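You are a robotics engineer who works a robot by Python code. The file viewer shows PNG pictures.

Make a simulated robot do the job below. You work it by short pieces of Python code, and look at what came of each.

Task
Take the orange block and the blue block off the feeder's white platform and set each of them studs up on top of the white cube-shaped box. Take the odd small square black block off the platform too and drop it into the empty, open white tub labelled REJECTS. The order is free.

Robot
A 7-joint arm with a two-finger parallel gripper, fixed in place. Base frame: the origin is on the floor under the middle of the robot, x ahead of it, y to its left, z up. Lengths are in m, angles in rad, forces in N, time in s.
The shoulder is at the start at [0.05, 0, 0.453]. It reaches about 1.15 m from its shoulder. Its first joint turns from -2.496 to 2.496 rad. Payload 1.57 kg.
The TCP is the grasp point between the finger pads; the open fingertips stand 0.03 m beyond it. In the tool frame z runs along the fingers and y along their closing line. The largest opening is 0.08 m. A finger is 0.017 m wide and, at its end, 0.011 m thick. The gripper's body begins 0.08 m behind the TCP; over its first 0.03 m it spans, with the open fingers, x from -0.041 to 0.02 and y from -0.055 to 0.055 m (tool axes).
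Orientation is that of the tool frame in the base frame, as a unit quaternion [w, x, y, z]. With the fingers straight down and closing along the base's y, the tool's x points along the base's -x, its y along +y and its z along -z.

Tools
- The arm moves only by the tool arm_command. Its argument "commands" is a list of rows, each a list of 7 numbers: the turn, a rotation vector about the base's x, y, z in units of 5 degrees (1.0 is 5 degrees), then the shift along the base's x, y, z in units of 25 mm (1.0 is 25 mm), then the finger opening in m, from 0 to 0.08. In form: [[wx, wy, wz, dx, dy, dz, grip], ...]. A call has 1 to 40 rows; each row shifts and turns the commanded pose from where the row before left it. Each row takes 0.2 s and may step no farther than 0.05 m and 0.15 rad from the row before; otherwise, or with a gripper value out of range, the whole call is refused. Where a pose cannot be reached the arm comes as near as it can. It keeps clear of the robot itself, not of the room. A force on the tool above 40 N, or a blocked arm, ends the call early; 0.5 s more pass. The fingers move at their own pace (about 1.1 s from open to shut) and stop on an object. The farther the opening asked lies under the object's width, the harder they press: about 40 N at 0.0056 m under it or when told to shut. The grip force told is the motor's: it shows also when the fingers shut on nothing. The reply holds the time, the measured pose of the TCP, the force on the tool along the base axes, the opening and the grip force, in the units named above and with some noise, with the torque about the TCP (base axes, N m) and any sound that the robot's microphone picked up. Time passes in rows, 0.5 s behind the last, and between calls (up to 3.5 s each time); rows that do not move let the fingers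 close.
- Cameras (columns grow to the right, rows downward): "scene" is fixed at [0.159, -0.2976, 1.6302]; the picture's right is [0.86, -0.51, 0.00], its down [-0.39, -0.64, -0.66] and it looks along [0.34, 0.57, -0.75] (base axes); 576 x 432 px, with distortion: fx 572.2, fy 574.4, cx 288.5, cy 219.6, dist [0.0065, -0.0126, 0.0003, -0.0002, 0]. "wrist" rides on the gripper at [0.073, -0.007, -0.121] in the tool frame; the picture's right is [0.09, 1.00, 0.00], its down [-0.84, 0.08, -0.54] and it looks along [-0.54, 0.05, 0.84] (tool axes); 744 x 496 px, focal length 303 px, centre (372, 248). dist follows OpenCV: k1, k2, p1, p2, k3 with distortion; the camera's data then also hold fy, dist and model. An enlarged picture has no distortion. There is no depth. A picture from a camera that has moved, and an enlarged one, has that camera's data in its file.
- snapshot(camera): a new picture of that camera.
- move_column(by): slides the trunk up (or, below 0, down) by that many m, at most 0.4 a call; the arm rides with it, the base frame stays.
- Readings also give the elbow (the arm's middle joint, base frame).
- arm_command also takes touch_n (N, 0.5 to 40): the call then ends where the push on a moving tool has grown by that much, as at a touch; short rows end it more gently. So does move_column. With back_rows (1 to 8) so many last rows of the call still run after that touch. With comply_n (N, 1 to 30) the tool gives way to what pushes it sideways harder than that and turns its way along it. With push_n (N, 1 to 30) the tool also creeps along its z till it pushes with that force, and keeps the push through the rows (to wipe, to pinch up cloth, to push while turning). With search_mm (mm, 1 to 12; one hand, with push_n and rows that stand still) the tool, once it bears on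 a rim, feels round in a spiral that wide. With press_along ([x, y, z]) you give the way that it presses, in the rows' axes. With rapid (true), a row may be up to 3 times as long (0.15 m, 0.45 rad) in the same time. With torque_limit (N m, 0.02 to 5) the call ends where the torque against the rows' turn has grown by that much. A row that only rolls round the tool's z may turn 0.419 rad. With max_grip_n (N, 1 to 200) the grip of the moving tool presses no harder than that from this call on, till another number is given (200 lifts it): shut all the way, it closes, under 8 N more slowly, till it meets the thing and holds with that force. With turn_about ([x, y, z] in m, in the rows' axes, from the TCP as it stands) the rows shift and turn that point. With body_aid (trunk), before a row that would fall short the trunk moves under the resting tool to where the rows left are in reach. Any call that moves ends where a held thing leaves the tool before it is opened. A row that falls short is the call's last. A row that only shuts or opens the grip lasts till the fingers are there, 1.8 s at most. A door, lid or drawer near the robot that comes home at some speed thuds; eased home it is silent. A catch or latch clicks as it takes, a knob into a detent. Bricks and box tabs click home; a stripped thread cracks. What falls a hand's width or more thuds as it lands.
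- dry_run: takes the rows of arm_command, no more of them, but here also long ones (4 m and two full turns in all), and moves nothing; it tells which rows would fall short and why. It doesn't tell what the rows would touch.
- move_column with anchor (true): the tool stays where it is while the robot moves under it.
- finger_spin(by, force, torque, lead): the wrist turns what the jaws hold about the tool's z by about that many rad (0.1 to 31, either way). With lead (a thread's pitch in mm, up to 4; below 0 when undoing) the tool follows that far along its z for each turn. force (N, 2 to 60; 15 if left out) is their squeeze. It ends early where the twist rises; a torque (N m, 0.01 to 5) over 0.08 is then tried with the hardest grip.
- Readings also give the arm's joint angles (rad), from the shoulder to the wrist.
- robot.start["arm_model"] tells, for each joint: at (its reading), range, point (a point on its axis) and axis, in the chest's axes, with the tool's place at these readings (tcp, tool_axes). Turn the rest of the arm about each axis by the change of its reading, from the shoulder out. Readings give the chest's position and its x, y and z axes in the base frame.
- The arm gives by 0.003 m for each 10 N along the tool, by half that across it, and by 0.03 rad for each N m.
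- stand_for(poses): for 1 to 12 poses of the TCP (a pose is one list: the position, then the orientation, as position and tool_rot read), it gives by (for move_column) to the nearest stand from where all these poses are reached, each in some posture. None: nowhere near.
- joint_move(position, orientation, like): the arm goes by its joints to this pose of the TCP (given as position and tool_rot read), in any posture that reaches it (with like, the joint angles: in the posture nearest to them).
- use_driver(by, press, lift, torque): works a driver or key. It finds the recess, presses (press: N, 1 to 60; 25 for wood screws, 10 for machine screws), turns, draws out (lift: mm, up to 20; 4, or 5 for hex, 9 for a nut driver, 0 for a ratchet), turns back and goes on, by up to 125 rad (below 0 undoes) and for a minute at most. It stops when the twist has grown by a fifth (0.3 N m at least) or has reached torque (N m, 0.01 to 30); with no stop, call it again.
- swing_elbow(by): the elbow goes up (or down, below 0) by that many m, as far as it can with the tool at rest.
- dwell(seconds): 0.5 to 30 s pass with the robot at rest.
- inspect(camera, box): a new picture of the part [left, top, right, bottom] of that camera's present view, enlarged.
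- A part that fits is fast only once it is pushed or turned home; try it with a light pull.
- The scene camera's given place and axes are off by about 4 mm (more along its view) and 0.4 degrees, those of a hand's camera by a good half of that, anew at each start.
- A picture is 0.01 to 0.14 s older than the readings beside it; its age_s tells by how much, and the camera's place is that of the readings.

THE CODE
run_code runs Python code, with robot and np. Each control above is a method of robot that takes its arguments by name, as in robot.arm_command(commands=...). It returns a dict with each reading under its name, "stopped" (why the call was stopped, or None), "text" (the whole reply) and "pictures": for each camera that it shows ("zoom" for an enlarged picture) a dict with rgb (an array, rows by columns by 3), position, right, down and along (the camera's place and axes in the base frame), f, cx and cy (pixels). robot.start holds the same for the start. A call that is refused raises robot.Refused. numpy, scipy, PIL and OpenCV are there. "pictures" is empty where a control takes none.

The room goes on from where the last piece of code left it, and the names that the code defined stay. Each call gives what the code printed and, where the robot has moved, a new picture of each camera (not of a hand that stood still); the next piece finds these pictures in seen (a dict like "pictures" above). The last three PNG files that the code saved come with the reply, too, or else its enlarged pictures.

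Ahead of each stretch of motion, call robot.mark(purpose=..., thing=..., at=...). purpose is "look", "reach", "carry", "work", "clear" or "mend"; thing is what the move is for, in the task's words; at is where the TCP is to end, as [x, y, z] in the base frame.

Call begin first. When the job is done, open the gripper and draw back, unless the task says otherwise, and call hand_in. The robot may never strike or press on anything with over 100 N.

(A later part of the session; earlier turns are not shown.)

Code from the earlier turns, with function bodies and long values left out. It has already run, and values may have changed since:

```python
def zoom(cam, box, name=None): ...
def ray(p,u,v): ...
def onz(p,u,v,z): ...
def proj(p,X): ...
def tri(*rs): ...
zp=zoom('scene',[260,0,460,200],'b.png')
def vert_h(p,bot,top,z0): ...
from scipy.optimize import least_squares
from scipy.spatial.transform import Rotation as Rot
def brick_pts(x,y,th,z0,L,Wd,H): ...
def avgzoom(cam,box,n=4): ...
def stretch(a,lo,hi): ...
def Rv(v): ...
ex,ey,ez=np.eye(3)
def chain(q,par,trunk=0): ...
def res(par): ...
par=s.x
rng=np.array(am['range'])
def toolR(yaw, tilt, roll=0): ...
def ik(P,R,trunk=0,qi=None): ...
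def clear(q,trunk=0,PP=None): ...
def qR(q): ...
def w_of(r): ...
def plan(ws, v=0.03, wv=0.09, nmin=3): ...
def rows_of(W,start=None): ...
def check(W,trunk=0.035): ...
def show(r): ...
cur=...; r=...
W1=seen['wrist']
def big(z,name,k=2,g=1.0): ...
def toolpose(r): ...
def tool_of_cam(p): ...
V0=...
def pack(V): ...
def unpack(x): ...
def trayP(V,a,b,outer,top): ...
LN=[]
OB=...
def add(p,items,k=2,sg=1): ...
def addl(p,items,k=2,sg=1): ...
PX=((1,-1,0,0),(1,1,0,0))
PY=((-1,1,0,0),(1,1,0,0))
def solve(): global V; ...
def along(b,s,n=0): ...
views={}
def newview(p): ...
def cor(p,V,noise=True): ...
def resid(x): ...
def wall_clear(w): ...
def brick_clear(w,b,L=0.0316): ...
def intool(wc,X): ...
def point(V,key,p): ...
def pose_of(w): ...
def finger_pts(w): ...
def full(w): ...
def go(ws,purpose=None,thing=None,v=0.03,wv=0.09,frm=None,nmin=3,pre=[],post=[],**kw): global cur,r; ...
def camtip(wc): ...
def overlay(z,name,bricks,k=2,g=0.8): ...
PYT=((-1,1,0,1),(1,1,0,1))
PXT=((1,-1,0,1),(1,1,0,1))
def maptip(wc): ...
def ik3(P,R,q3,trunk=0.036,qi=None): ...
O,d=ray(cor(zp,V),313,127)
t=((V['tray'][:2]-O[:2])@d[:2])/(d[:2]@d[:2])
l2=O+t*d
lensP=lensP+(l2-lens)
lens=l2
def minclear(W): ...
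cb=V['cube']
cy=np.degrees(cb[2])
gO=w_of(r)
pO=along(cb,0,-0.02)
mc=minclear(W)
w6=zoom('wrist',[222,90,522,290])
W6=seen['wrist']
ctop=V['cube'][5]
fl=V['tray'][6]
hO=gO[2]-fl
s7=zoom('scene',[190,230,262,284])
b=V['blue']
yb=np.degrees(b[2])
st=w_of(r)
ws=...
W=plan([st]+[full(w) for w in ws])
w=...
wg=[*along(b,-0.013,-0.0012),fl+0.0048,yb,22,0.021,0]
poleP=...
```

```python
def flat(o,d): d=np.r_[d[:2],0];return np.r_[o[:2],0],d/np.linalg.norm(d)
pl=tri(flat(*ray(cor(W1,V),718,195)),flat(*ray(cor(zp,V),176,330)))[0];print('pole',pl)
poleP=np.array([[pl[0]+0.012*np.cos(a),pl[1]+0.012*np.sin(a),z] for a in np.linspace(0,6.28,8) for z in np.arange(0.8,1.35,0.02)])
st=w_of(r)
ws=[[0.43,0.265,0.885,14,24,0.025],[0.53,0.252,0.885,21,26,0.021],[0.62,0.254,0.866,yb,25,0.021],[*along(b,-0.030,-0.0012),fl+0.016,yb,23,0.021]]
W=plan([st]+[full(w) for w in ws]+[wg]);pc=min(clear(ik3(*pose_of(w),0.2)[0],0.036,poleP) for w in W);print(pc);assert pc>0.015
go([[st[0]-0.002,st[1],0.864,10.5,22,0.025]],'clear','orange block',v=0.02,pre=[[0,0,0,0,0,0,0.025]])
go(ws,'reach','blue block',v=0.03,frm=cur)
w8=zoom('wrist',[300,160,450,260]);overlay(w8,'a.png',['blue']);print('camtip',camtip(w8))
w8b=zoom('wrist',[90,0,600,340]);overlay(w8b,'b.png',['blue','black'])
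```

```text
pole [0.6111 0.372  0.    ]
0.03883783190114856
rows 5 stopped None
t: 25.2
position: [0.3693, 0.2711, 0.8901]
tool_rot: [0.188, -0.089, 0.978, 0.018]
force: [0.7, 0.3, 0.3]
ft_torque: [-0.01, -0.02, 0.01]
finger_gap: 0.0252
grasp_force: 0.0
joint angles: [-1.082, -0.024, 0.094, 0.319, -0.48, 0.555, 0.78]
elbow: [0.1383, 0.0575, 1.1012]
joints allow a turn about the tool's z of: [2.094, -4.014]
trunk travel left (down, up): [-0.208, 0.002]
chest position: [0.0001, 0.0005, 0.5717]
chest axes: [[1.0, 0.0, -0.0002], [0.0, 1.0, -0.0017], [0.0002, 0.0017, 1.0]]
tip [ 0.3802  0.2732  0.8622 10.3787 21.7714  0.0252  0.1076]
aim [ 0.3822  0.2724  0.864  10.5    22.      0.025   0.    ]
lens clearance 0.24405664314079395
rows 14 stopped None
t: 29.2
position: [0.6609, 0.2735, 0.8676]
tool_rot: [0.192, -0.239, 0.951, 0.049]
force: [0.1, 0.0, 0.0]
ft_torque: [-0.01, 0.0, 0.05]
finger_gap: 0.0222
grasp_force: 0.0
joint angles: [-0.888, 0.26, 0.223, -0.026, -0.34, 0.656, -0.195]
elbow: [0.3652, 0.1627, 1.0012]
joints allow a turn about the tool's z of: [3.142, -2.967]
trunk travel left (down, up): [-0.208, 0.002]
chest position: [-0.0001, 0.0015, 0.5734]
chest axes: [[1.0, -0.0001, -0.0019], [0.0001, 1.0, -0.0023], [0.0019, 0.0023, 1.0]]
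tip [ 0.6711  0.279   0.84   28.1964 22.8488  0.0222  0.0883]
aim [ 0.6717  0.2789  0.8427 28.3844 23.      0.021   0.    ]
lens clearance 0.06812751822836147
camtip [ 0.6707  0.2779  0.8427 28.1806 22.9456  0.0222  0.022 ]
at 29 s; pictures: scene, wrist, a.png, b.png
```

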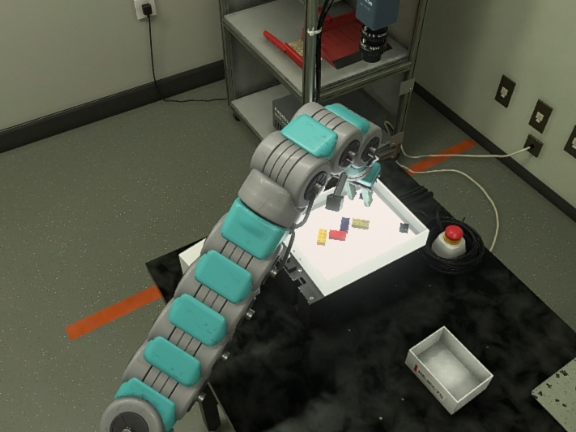

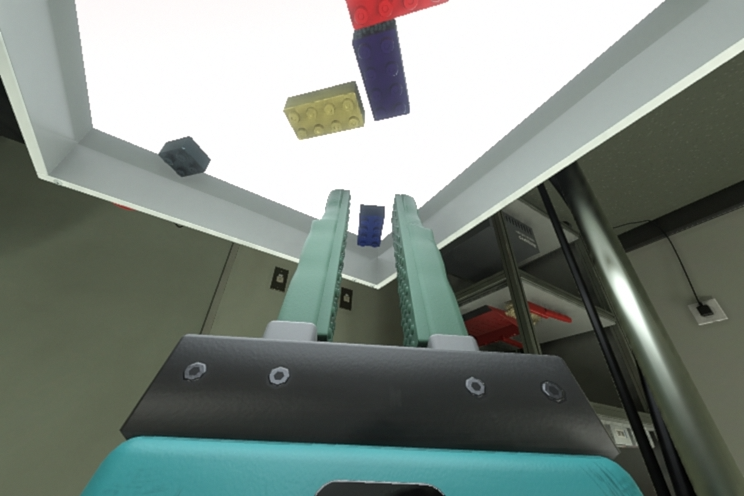

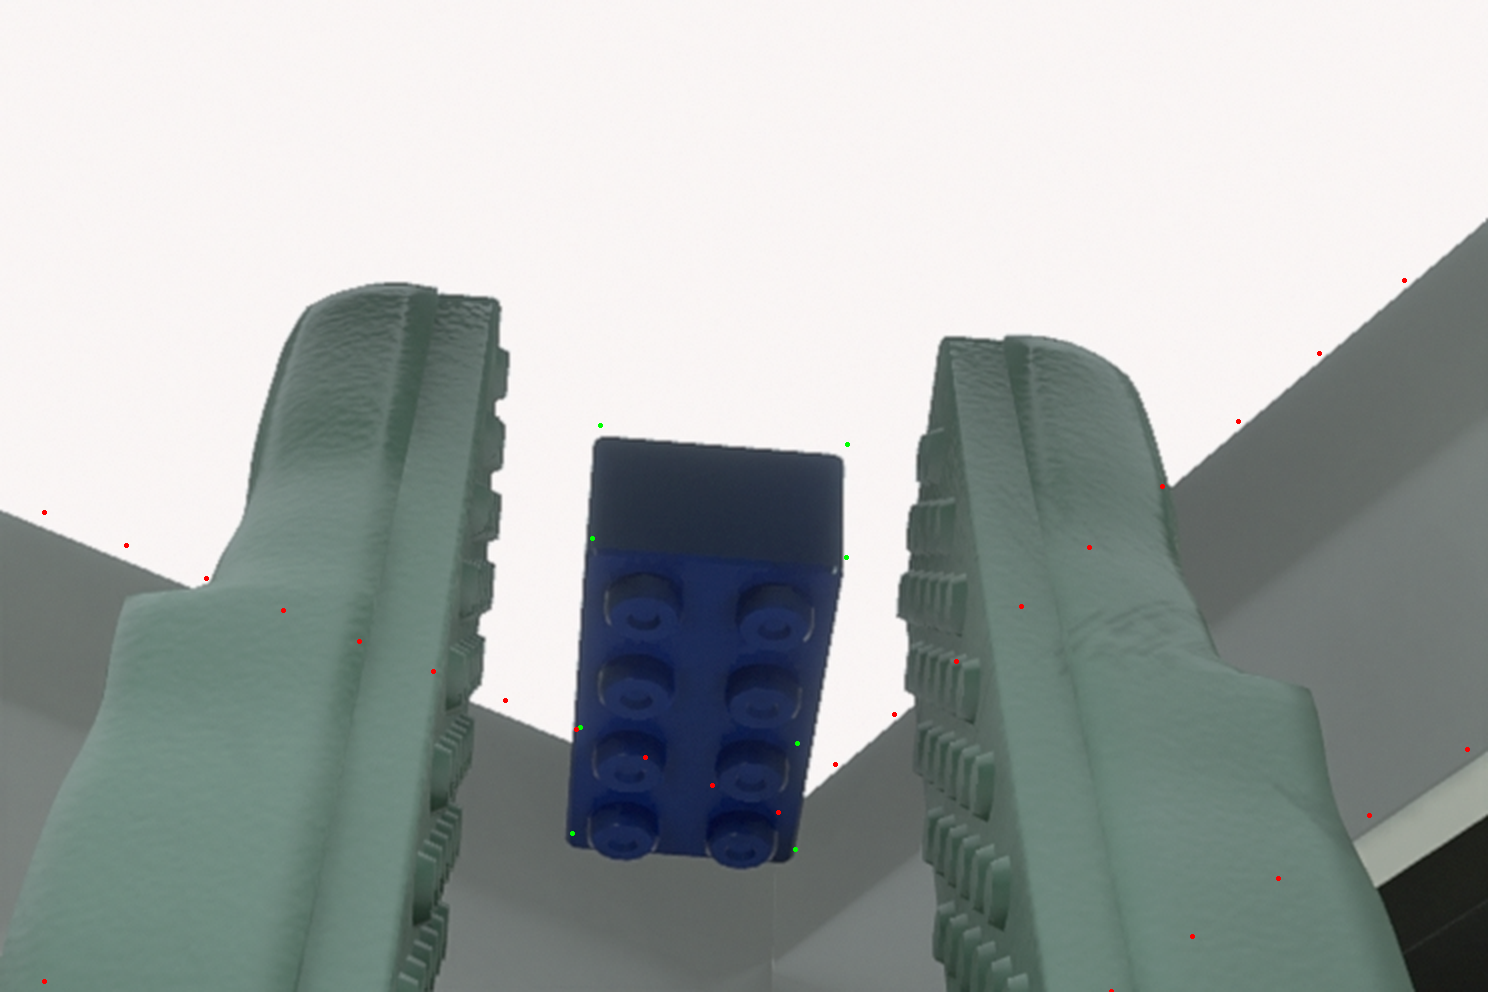

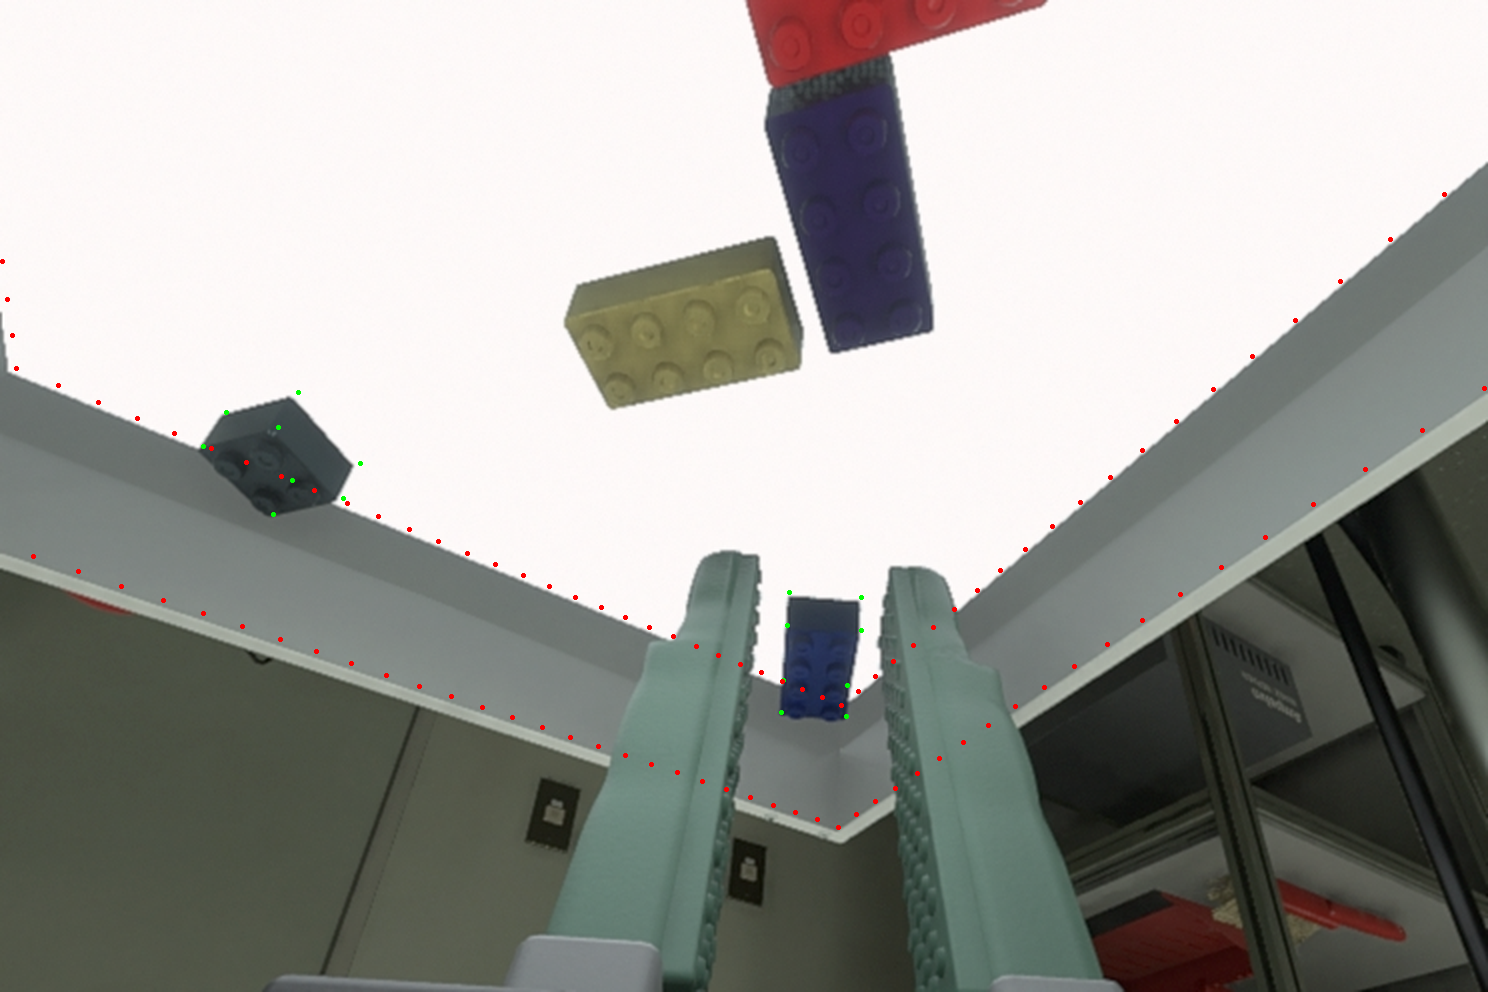

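```python
import inspect as _i
def resid(x):
    V=unpack(x);o=[];cc={}
    def C(p,n=True):
        if (id(p),n) not in cc: cc[id(p),n]=cor(p,V,n)
        return cc[id(p),n]
    for p,key,uv,sg in OB: o+=list((proj(C(p,key[0]!='fin'),point(V,key,p))-uv)/sg)
    for p,(A,B),uv,sg in LN:
        c=C(p);O,d=ray(c,*uv);n=np.cross(trayP(V,*A)-O,trayP(V,*B)-O);o.append(c['f']*(n@d)/np.linalg.norm(n)/sg)
    o+=list(V['sp']/[0.003,0.003,0.006])+list(V['sr']/0.005)+list(V['wp']/[0.002,0.002,0.003])+list(V['wr']/0.003)
    o+=list((V['fin']-V0['fin'])/[0.0007,0.0007,0.001])+list((V['dim']-V0['dim'])/0.001)
    for k in views.values(): o+=list(V[k]/([0.0008]*3+[0.0014]*3))
    return np.array(o)
newview(w8)
add(w8,[(('blue','b3'),(595,435)),(('blue','b0'),(844,456)),(('blue','t3'),(586,548)),(('blue','t0'),(843,570)),(('blue','t2'),(565,846)),(('blue','t1'),(793,863)),(('fin',1,-1,0.0222,w8),(500,299)),(('fin',1,1,0.0222,w8),(942,337))],sg=1.2)
addl(w8,[(PX,(0,511)),(PX,(190,588)),(PX,(571,743)),(PY,(807,797)),(PY,(1173,486)),(PY,(1487,219)),(PYT,(1487,751))],sg=1.2)
add(w8b,[(('tray',1,-1,0,0),(8,372)),(('tray',1,1,1,1),(840,844)),(('black','b0'),(291,396)),(('black','b1'),(354,466)),(('black','t1'),(336,501)),(('black','b3'),(221,415))])
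addl(w8b,[(PY,(1487,162)),(PYT,(1487,392)),(PXT,(0,552))])
solve();fl=V['tray'][6];b=V['blue'];yb=np.degrees(b[2])
st=maptip(w8);print(st)
wg=[*along(b,-0.013,-0.0016),fl+0.0048,yb,22.5,0.0222,0]
W=plan([st,[*along(b,-0.022,-0.0016),fl+0.008,yb,22.7,0.0222,0],wg],v=0.006)
for x in W: print(x,wall_clear(x).round(1),brick_clear(x,b).round(1),ik3(*pose_of(x),0.22)[0].round(2))
print(robot.dry_run(commands=rows_of(W))['text'])
```

```text
sp [ 0.0008 -0.0031  0.003 ] +- [0.0019 0.0017 0.0027]
sr [ 0.0052  0.0046 -0.0023] +- [0.0015 0.0017 0.0015]
wp [0.0006 0.0038 0.0005] +- [0.0003 0.0008 0.0011]
wr [ 0.002  -0.0029  0.0029] +- [0.0012 0.0017 0.0011]
tray [ 0.6094  0.228  -0.0007  0.1057  0.084   0.0039  0.8272  0.8614] +- [0.0008 0.0005 0.0018 0.0004 0.0003 0.0001 0.0014 0.0014]
dim [0.0315 0.0155 0.0093] +- [0.0001 0.0001 0.0001]
orange [ 0.5962  0.1788 -0.3221] +- [0.0007 0.0005 0.005 ]
blue [0.6972 0.2939 0.4946] +- [0.001  0.0006 0.0038]
black [0.7038 0.1856 0.8518] +- [0.001  0.0005 0.0092]
fin [0.0077 0.0009 0.0309] +- [0.0003 0.0001 0.0013]
cube [0.3778 0.2936 0.1715 0.0495 0.7408 0.8399] +- [0.0007 0.0005 0.003  0.0002 0.0015 0.0015]
or2 [0.6658 0.1678 0.0526] +- [0.0009 0.0005 0.0033]
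yel [0.5623 0.2451 0.8707] +- [0.0007 0.0005 0.0045]
n0 [-0.0001  0.0002 -0.0001  0.     -0.0002  0.0002] +- [0.0005 0.0005 0.0005 0.0012 0.0011 0.0011]
n1 [ 0.001   0.0002 -0.     -0.0003  0.0004 -0.0004] +- [0.0005 0.0005 0.0005 0.0011 0.0012 0.0011]
step [ 0.0084  0.0147 -0.0074] +- [0.0002 0.0001 0.0014]
n2 [-0.0003  0.0008 -0.0011 -0.0002 -0.0002  0.0012] +- [0.0005 0.0005 0.0006 0.0011 0.0011 0.001 ]
n3 [-0.0003  0.0001  0.0006 -0.0003 -0.0002 -0.0006] +- [0.0005 0.0005 0.0008 0.0013 0.0014 0.0015]
n4 [ 0.0003 -0.0006  0.0009  0.0007 -0.0001  0.0004] +- [0.0005 0.0006 0.0007 0.0014 0.0013 0.0011]
rms 0.6024586492318585 [(('orange', 't2'), np.float64(2.5)), (('orange', 't3'), np.float64(2.0)), (('black', 't0'), np.float64(2.2))]
[ 0.6709  0.2783  0.8416 28.1587 22.9053  0.0222  0.0362]
[ 0.6709  0.2783  0.8416 28.1587 22.9053  0.0222  0.0362] [ 26.8  10.3 101.1 130.5  10.6] [10.2  9.3] [-0.88  0.27  0.22 -0.04 -0.32  0.67 -0.21]
[ 0.6717  0.2787  0.8407 28.1914 22.882   0.0222  0.0297] [ 25.9   9.9 101.3 131.    9.7] [9.1 8. ] [-0.88  0.27  0.22 -0.04 -0.32  0.67 -0.21]
[ 0.6735  0.2795  0.839  28.2526 22.8346  0.0222  0.0176] [ 24.2   9.1 101.8 132.    8. ] [7.1 5.5] [-0.88  0.28  0.22 -0.05 -0.31  0.67 -0.21]
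[ 0.6762  0.2809  0.8367 28.3208 22.7615  0.0222  0.0041] [ 21.4   7.7 102.7 133.8   5.7] [5.1 2.3] [-0.86  0.29  0.22 -0.06 -0.3   0.68 -0.22]
[ 0.6801  0.2829  0.8344 28.3413 22.6604  0.0222  0.    ] [ 17.5   5.7 104.3 136.8   3.5] [4.9 1.7] [-0.83  0.29  0.2  -0.06 -0.27  0.68 -0.21]
[ 0.6832  0.2846  0.833  28.3413 22.5814  0.0222  0.    ] [ 14.4   4.1 105.7 139.3   2.1] [4.9 1.7] [-0.79  0.3   0.19 -0.06 -0.24  0.68 -0.2 ]
[ 0.6854  0.2857  0.8323 28.3413 22.5274  0.0222  0.    ] [ 12.2   2.9 106.7 141.1   1.4] [4.9 1.7] [-0.77  0.3   0.17 -0.06 -0.22  0.68 -0.19]
[ 0.6865  0.2864  0.832  28.3413 22.5     0.0222  0.    ] [ 11.1   2.2 107.3 142.1   1.1] [4.9 1.7] [-0.75  0.3   0.17 -0.06 -0.21  0.68 -0.18]
every row is in reach
at 29 s; pictures: scene, wrist
```

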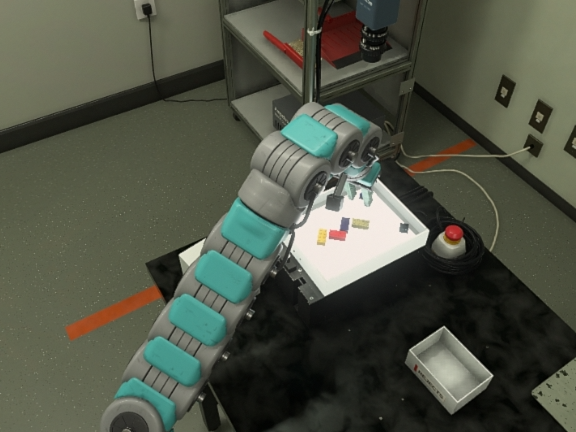

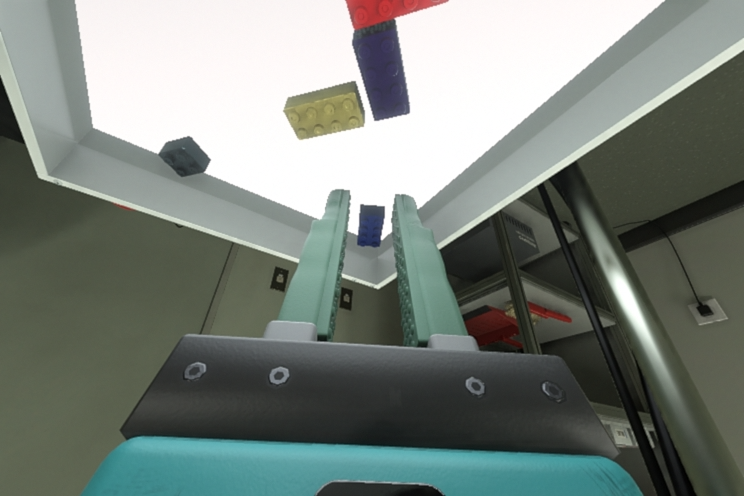

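```python
wg=[*along(b,-0.012,-0.0016),fl+0.0047,yb,24.3,0.021,0]
go([[*along(b,-0.022,-0.0016),fl+0.008,yb,23.7,0.021,0],wg],'reach','blue block',v=0.006,frm=st,touch_n=3)
w9=zoom('wrist',[300,160,450,260]);overlay(w9,'a.png',['blue']);print('camtip',camtip(w9))
w9b=zoom('wrist',[60,0,600,360]);overlay(w9b,'b.png',['blue','black'])
```

```text
rows 7 stopped None
t: 31.0
position: [0.6745, 0.2825, 0.8593]
tool_rot: [0.2, -0.241, 0.948, 0.052]
force: [-0.5, 0.1, 1.5]
ft_torque: [-0.01, -0.04, 0.01]
finger_gap: 0.0222
grasp_force: 0.1
joint angles: [-0.745, 0.251, 0.164, 0.021, -0.23, 0.614, -0.143]
elbow: [0.3748, 0.1551, 1.0008]
joints allow a turn about the tool's z of: [3.142, -2.967]
trunk travel left (down, up): [-0.208, 0.002]
chest position: [0.0013, 0.0016, 0.5733]
chest axes: [[1.0, -0.0001, -0.0018], [0.0001, 1.0, -0.0023], [0.0018, 0.0023, 1.0]]
tip [ 0.6851  0.2884  0.8319 28.4981 23.858   0.0222  0.1374]
aim [ 0.6874  0.2868  0.8319 28.3413 24.3     0.021   0.    ]
lens clearance 0.07116172475160146
camtip [ 0.6851  0.2866  0.8311 28.4024 23.891   0.0222  0.0882]
at 31 s; pictures: scene, wrist, a.png, b.png
```

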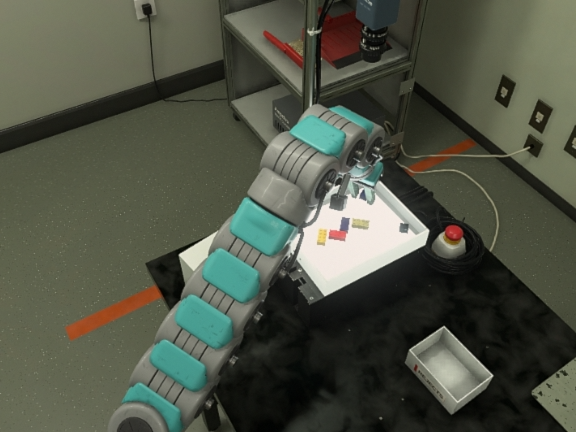

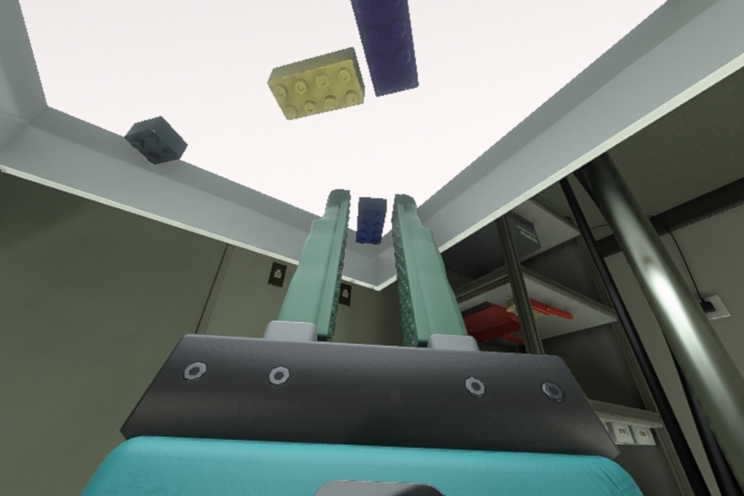

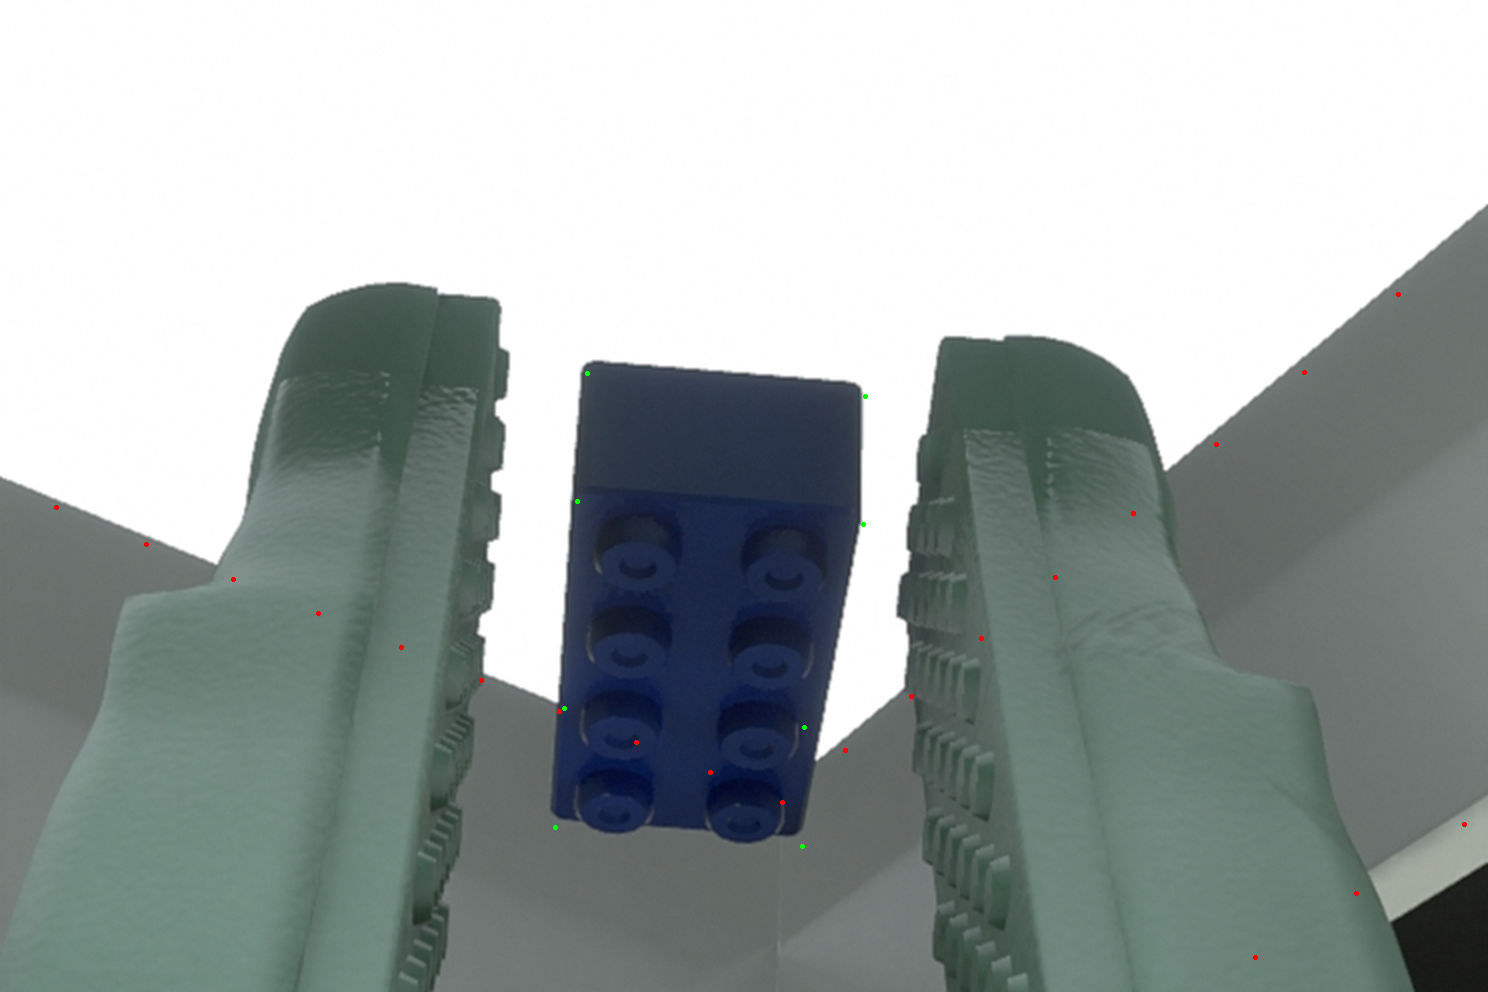

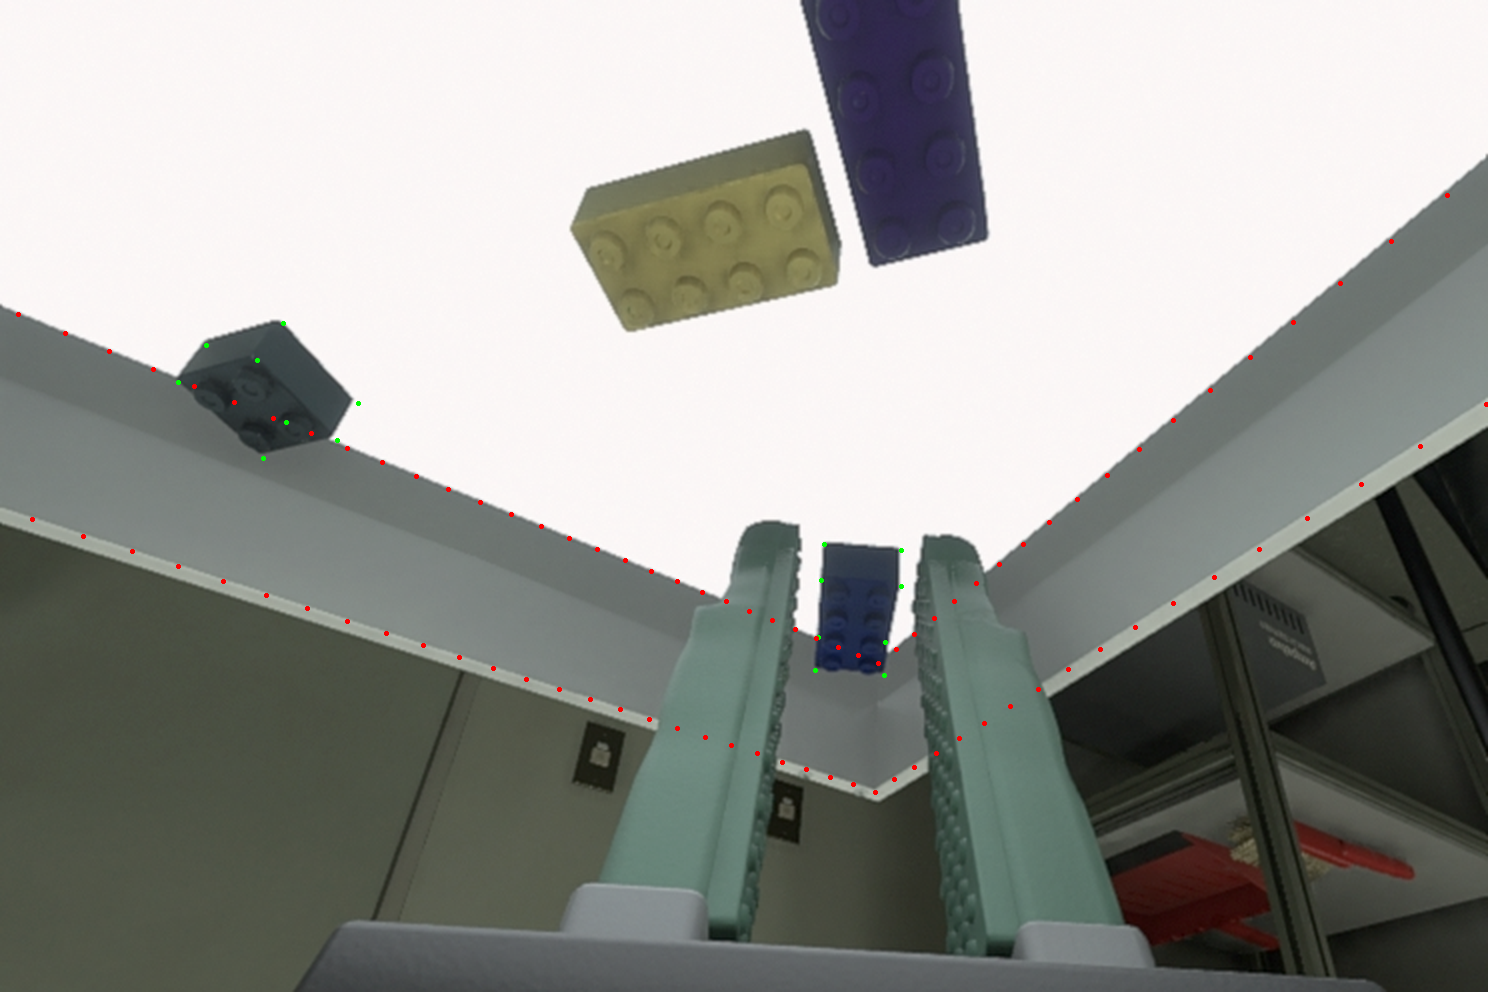

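```python
newview(w9)
add(w9,[(('blue','b3'),(583,360)),(('blue','b0'),(862,383)),(('blue','t3'),(574,486)),(('blue','t0'),(861,510)),(('blue','t2'),(550,817)),(('blue','t1'),(801,836))],sg=1.2)
addl(w9,[(PX,(0,477)),(PX,(218,566)),(PX,(556,704)),(PY,(818,761)),(PY,(1167,471)),(PY,(1487,204)),(PYT,(1487,794))],sg=1.2)
add(w9b,[(('tray',1,1,1,1),(878,802)),(('black','b0'),(279,319)),(('black','b1'),(354,400)),(('black','t1'),(332,437)),(('black','b3'),(204,341))])
addl(w9b,[(PY,(1487,155)),(PX,(0,305)),(PYT,(1487,397)),(PXT,(0,506))])
solve();fl=V['tray'][6];b=V['blue'];yb=np.degrees(b[2])
st=maptip(w9);print(st,(st[:2]-b[:2])@Rv(ez*b[2])[:2,:2],st[2]-fl,wall_clear(st),brick_clear(st,b))
wg=[*along(b,-0.009,-0.0008),fl+0.0043,yb,23.9,0.0188,0];print(np.array(wg),wall_clear(wg),brick_clear(wg,b))
```

```text
sp [ 0.0009 -0.0033  0.0039] +- [0.0019 0.0017 0.0025]
sr [ 0.0048  0.0046 -0.0023] +- [0.0015 0.0017 0.0015]
wp [0.0006 0.0038 0.0008] +- [0.0002 0.0008 0.0011]
wr [ 0.0022 -0.003   0.0028] +- [0.0011 0.0016 0.0011]
tray [ 0.6093  0.2278 -0.0006  0.1056  0.0839  0.0039  0.8271  0.8613] +- [0.0007 0.0004 0.0017 0.0003 0.0003 0.0001 0.0015 0.0014]
dim [0.0314 0.0155 0.0093] +- [0.0001 0.0001 0.0001]
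orange [ 0.5961  0.1786 -0.3221] +- [0.0007 0.0004 0.005 ]
blue [0.6968 0.2936 0.4942] +- [0.0009 0.0005 0.0032]
black [0.7036 0.1855 0.8507] +- [0.0009 0.0005 0.0083]
fin [0.0077 0.0009 0.031 ] +- [0.0003 0.0001 0.0014]
cube [0.378  0.2935 0.1715 0.0495 0.7406 0.8396] +- [0.0007 0.0004 0.003  0.0002 0.0015 0.0015]
or2 [0.6656 0.1677 0.0526] +- [0.0008 0.0005 0.0033]
yel [0.5622 0.2448 0.8707] +- [0.0006 0.0004 0.0045]
n0 [-0.0002  0.0002 -0.0001  0.     -0.0002  0.0001] +- [0.0005 0.0005 0.0005 0.0011 0.0011 0.0011]
n1 [ 0.0009  0.0001 -0.0001 -0.0004  0.0004 -0.0005] +- [0.0005 0.0004 0.0004 0.0011 0.0011 0.001 ]
step [ 0.0083  0.0146 -0.0073] +- [0.0002 0.0001 0.0014]
n2 [-0.0004  0.0006 -0.0013 -0.0003 -0.0002  0.0009] +- [0.0005 0.0005 0.0005 0.0011 0.0011 0.0009]
n3 [-0.0004 -0.      0.0007 -0.0003 -0.0003 -0.0006] +- [0.0005 0.0005 0.0009 0.0013 0.0014 0.0015]
n4 [ 0.0002 -0.0008  0.0006  0.0006 -0.0001  0.0001] +- [0.0005 0.0005 0.0006 0.0013 0.0013 0.001 ]
n5 [ 0.0001  0.0004  0.0003  0.0002 -0.      0.0007] +- [0.0005 0.0005 0.0006 0.0012 0.0013 0.0011]
rms 0.5913061301953199 [(('orange', 't2'), np.float64(2.6)), (('orange', 't3'), np.float64(2.0)), (('black', 't0'), np.float64(2.2))]
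[ 0.6854  0.287   0.8312 28.3622 23.8756  0.0222  0.1238] [-0.0133 -0.0004] 0.004101446851625501 [ 12.0118   1.3761 106.982  138.9406   0.1602] [3.7338 2.8445]
[ 0.6893  0.2887  0.8314 28.3138 23.9     0.0188  0.    ] [  8.908    1.1417 110.2825 143.2891   0.3992] [2.4 0.8]
at 31 s; pictures: none, as the robot has not moved
```

```python
cur[5]=0.0188
wg=[*along(b,-0.009,-0.0008),fl+0.0046,yb,23.9,0.0188,0]
go([wg],'reach','blue block',v=0.003,frm=st,post=[[0,0,0,0,0,0,0.0]],max_grip_n=15)
cur[5]=0
w10=zoom('wrist',[300,160,450,260]);overlay(w10,'a.png',['blue']);print('camtip',camtip(w10))
s10=zoom('scene',[335,165,399,213]);big(s10,'b.png',g=0.8)
```

```text
rows 6 stopped None
t: 33.4
position: [0.6782, 0.2837, 0.86]
tool_rot: [0.202, -0.241, 0.948, 0.052]
force: [-1.9, -0.4, 1.2]
ft_torque: [0.01, 0.04, 0.01]
finger_gap: 0.0155
grasp_force: 11.7
joint angles: [-0.74, 0.262, 0.162, 0.003, -0.218, 0.623, -0.154]
elbow: [0.3783, 0.1605, 0.9958]
joints allow a turn about the tool's z of: [3.142, -2.967]
trunk travel left (down, up): [-0.208, 0.002]
chest position: [0.0012, 0.0016, 0.5733]
chest axes: [[1.0, 0.0, -0.0018], [0.0, 1.0, -0.0023], [0.0018, 0.0023, 1.0]]
tip [ 0.6889  0.2896  0.8326 28.5107 24.0753  0.0155  0.077 ]
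aim [ 0.6893  0.2887  0.8317 28.3138 23.9     0.0188  0.    ]
lens clearance 0.06878536842536931
camtip [ 0.6887  0.2887  0.832  28.6279 24.1526  0.0155 -0.0454]
at 33 s; pictures: scene, wrist, a.png, b.png
```

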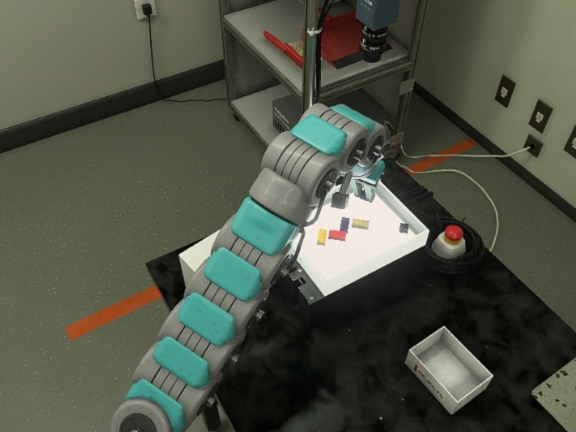

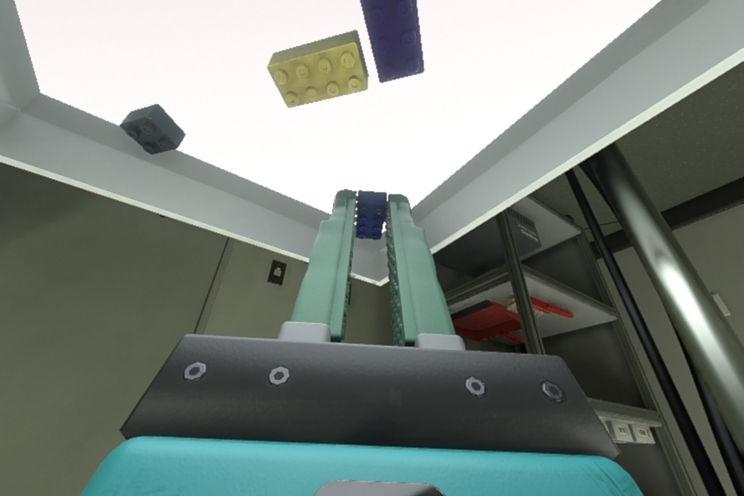

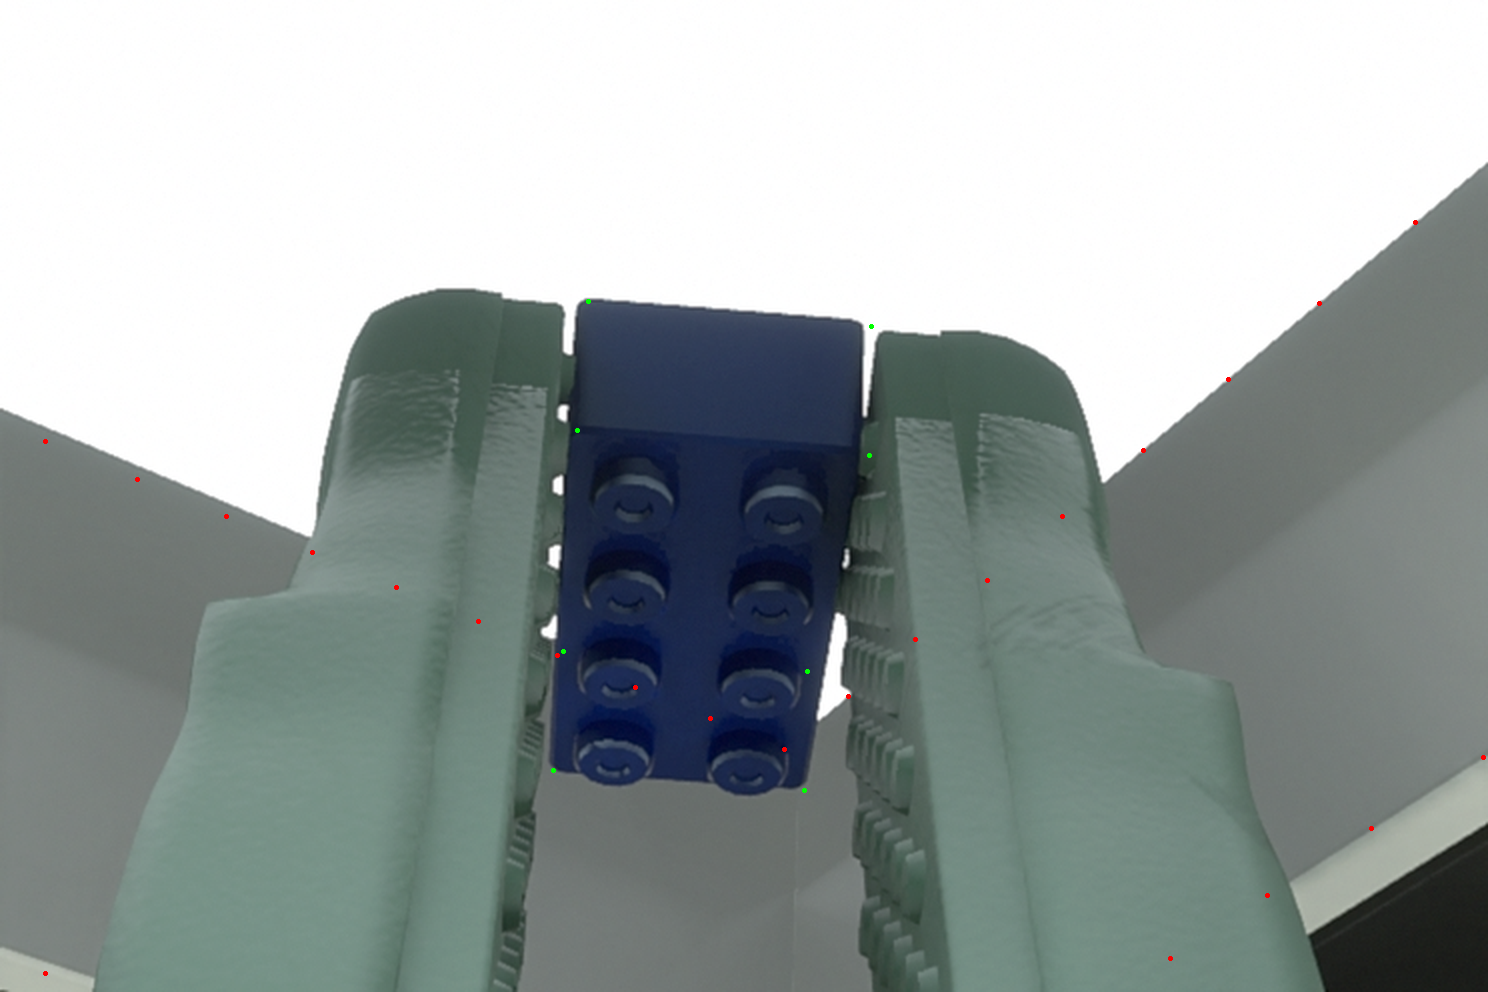

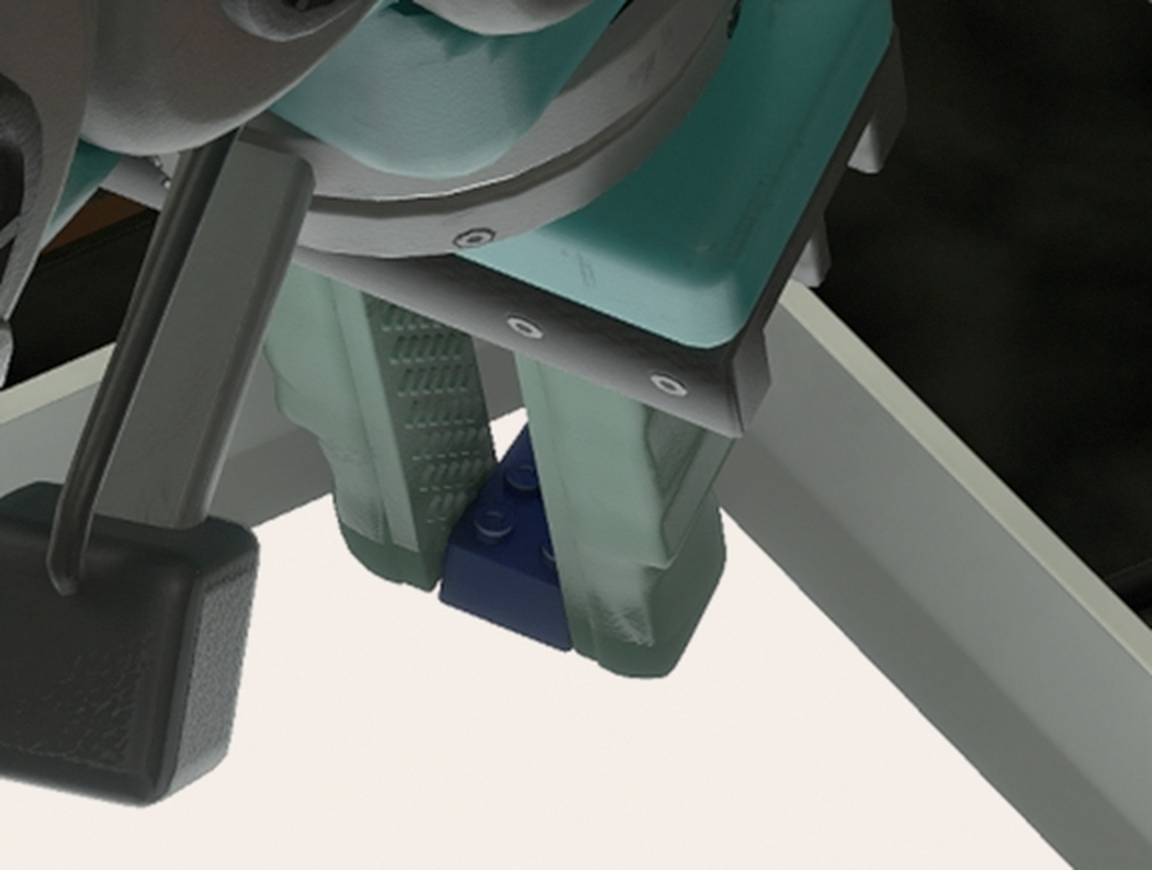

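```python
cb=V['cube'];cy=np.degrees(cb[2]);ctop=cb[5]
gB=(w_of(r)+camtip(w10))/2;hB=0.0045
pB=along(cb,-0.007,0.018)
ws=[[*along(b,-0.022,-0.001),0.846,yb,24.5,0],[0.62,0.262,0.872,yb-2,25.5,0],[0.53,0.266,0.886,19,25.5,0],[0.44,0.292,0.886,13,24.5,0],[0.385,0.307,0.876,cy,24.1,0],[*pB,ctop+hB+0.015,cy,24.1,0]]
W=plan([gB]+[full(w) for w in ws]);mc=minclear(W);pc=min(clear(ik3(*pose_of(w),0.2)[0],0.036,poleP) for w in W);print(mc,pc)
assert min(mc)>0.03 and pc>0.015
go(ws,'carry','blue block',v=0.03,frm=gB)
w11=zoom('wrist',[222,90,522,290]);big(w11,'a.png',g=0.8);print('camtip',camtip(w11))
```

```text
[np.float64(0.064), np.float64(0.067), np.float64(0.07)] 0.031249753660367575
rows 15 stopped None
t: 37.4
position: [0.356, 0.3081, 0.8874]
tool_rot: [0.209, -0.084, 0.974, 0.016]
force: [0.6, 0.2, -0.8]
ft_torque: [-0.02, -0.02, 0.01]
finger_gap: 0.0155
grasp_force: 12.4
joint angles: [-0.876, -0.009, -0.065, 0.321, -0.15, 0.522, 0.7]
elbow: [0.0966, 0.1073, 1.1035]
joints allow a turn about the tool's z of: [0.0, -4.189]
trunk travel left (down, up): [-0.208, 0.002]
chest position: [-0.0003, 0.0021, 0.5724]
chest axes: [[1.0, 0.0, -0.0001], [0.0, 1.0, -0.002], [0.0001, 0.002, 1.0]]
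tip [ 0.3681  0.3101  0.86    9.9114 24.2021  0.0155 -0.2478]
aim [ 0.368   0.31    0.8591  9.8243 24.1     0.      0.    ]
lens clearance 0.2706218826048861
camtip [ 0.3682  0.3087  0.8602  9.9476 24.2054  0.0155 -0.2634]
at 37 s; pictures: scene, wrist, a.png
```

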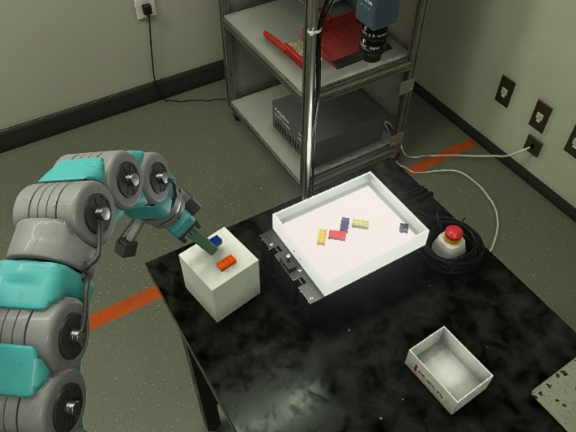

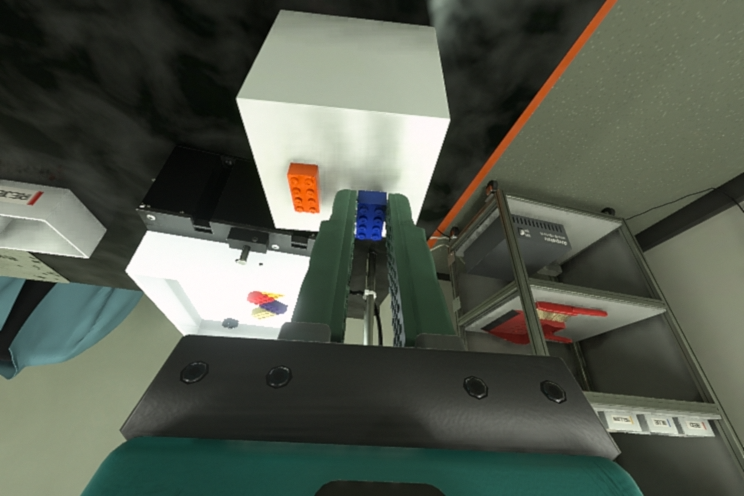

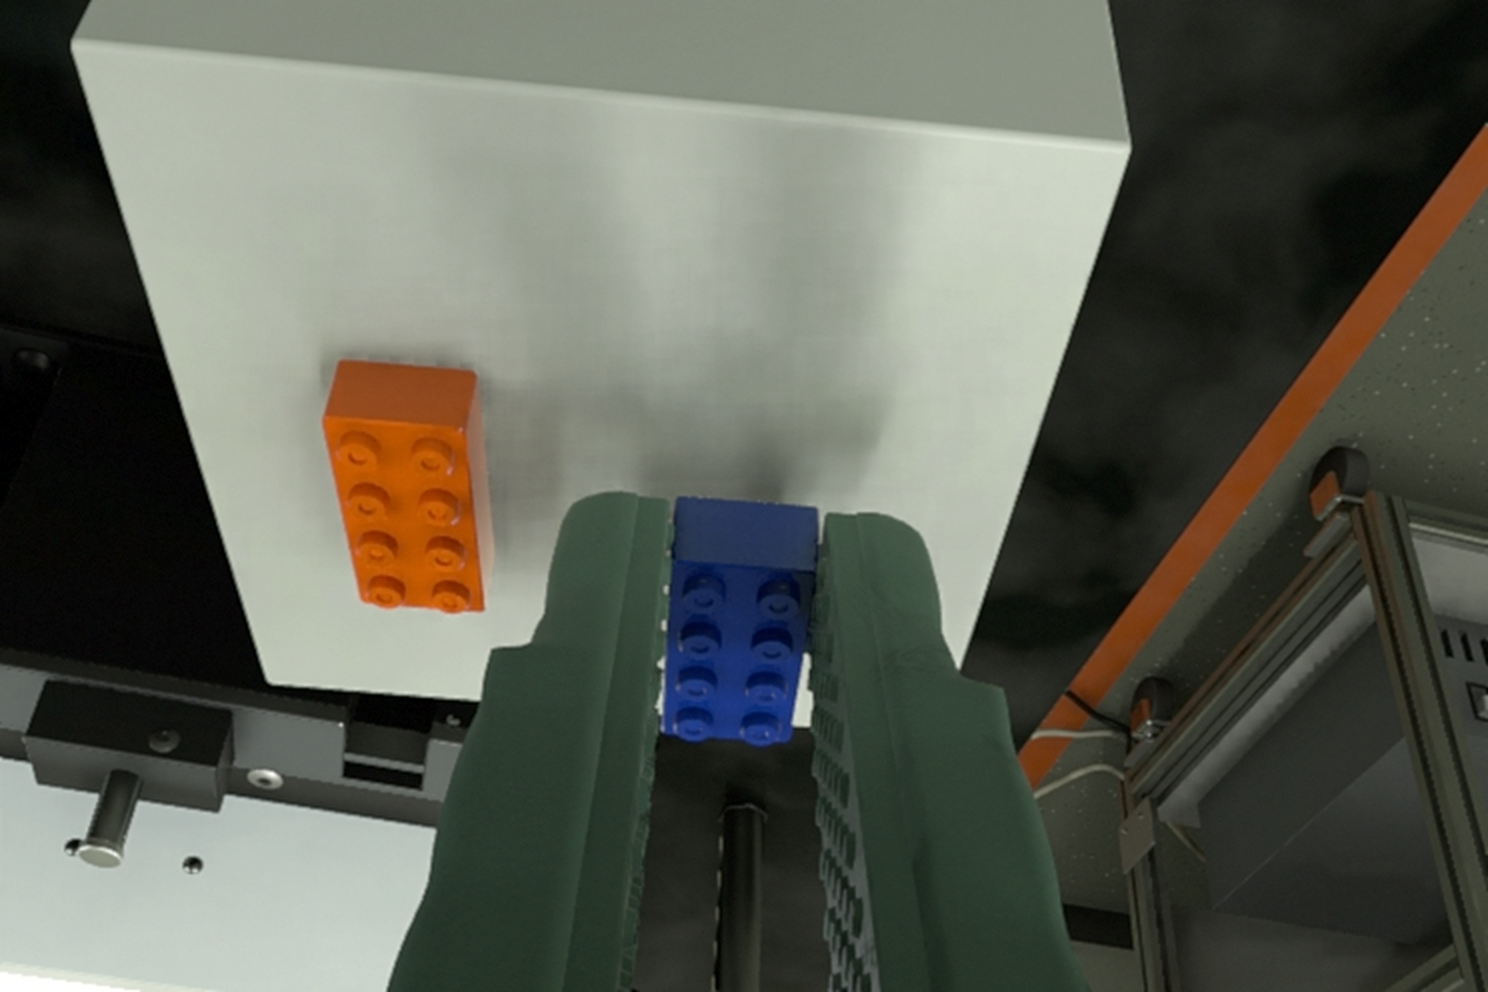

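```python
W11=seen['wrist'];newview(w11)
add(w11,[(('cube',-1,-1,1),(69,42)),(('cube',-1,1,1),(1132,146)),(('cube',1,-1,1),(267,685))],sg=1)
add(W11,[(('cube',-1,-1,0),(281,9.5)),(('cube',-1,1,0),(435,26.5))],k=1,sg=0.7)
import io,contextlib
with contextlib.redirect_stdout(io.StringIO()): solve()
ctop=V['cube'][5];fl=V['tray'][6]
st=maptip(w11);print(st,ctop,fl)
w=st.copy();w[2]=ctop+hB-0.0006;w[5]=0;w[6]=0
go([w],'carry','blue block',v=0.003,frm=st,touch_n=2)
s12=zoom('scene',[180,215,260,275]);big(s12,'a.png')
```

```text
[ 0.3688  0.3089  0.8596  9.9534 24.2268  0.0155 -0.2663] 0.839755089969772 0.8267157616918265
rows 9 stopped stopped in row 9: the force on the tool changed by as much as was asked; the commanded pose now lies on the row's line, as far along as the tool got
t: 40.1
position: [0.3567, 0.3087, 0.8716]
tool_rot: [0.21, -0.083, 0.974, 0.018]
force: [-0.1, 0.7, 0.3]
ft_torque: [0.01, -0.03, -0.01]
finger_gap: 0.0155
grasp_force: 11.9
joint angles: [-0.878, -0.014, -0.068, 0.34, -0.138, 0.501, 0.71]
elbow: [0.0925, 0.1107, 1.0974]
joints allow a turn about the tool's z of: [0.0, -4.189]
trunk travel left (down, up): [-0.208, 0.002]
chest position: [-0.0003, 0.002, 0.5724]
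chest axes: [[1.0, 0.0, 0.0], [0.0, 1.0, -0.002], [0.0, 0.002, 1.0]]
stopped in row 9: the force on the tool changed by as much as was asked; the commanded pose now lies on the row's line, as far along as the tool got
tip [ 0.3689  0.3108  0.8443  9.7387 24.3351  0.0155  0.0128]
aim [ 0.3688  0.3089  0.8437  9.9534 24.2268  0.      0.    ]
lens clearance 0.27757211866731507
at 40 s; pictures: scene, wrist, a.png
```

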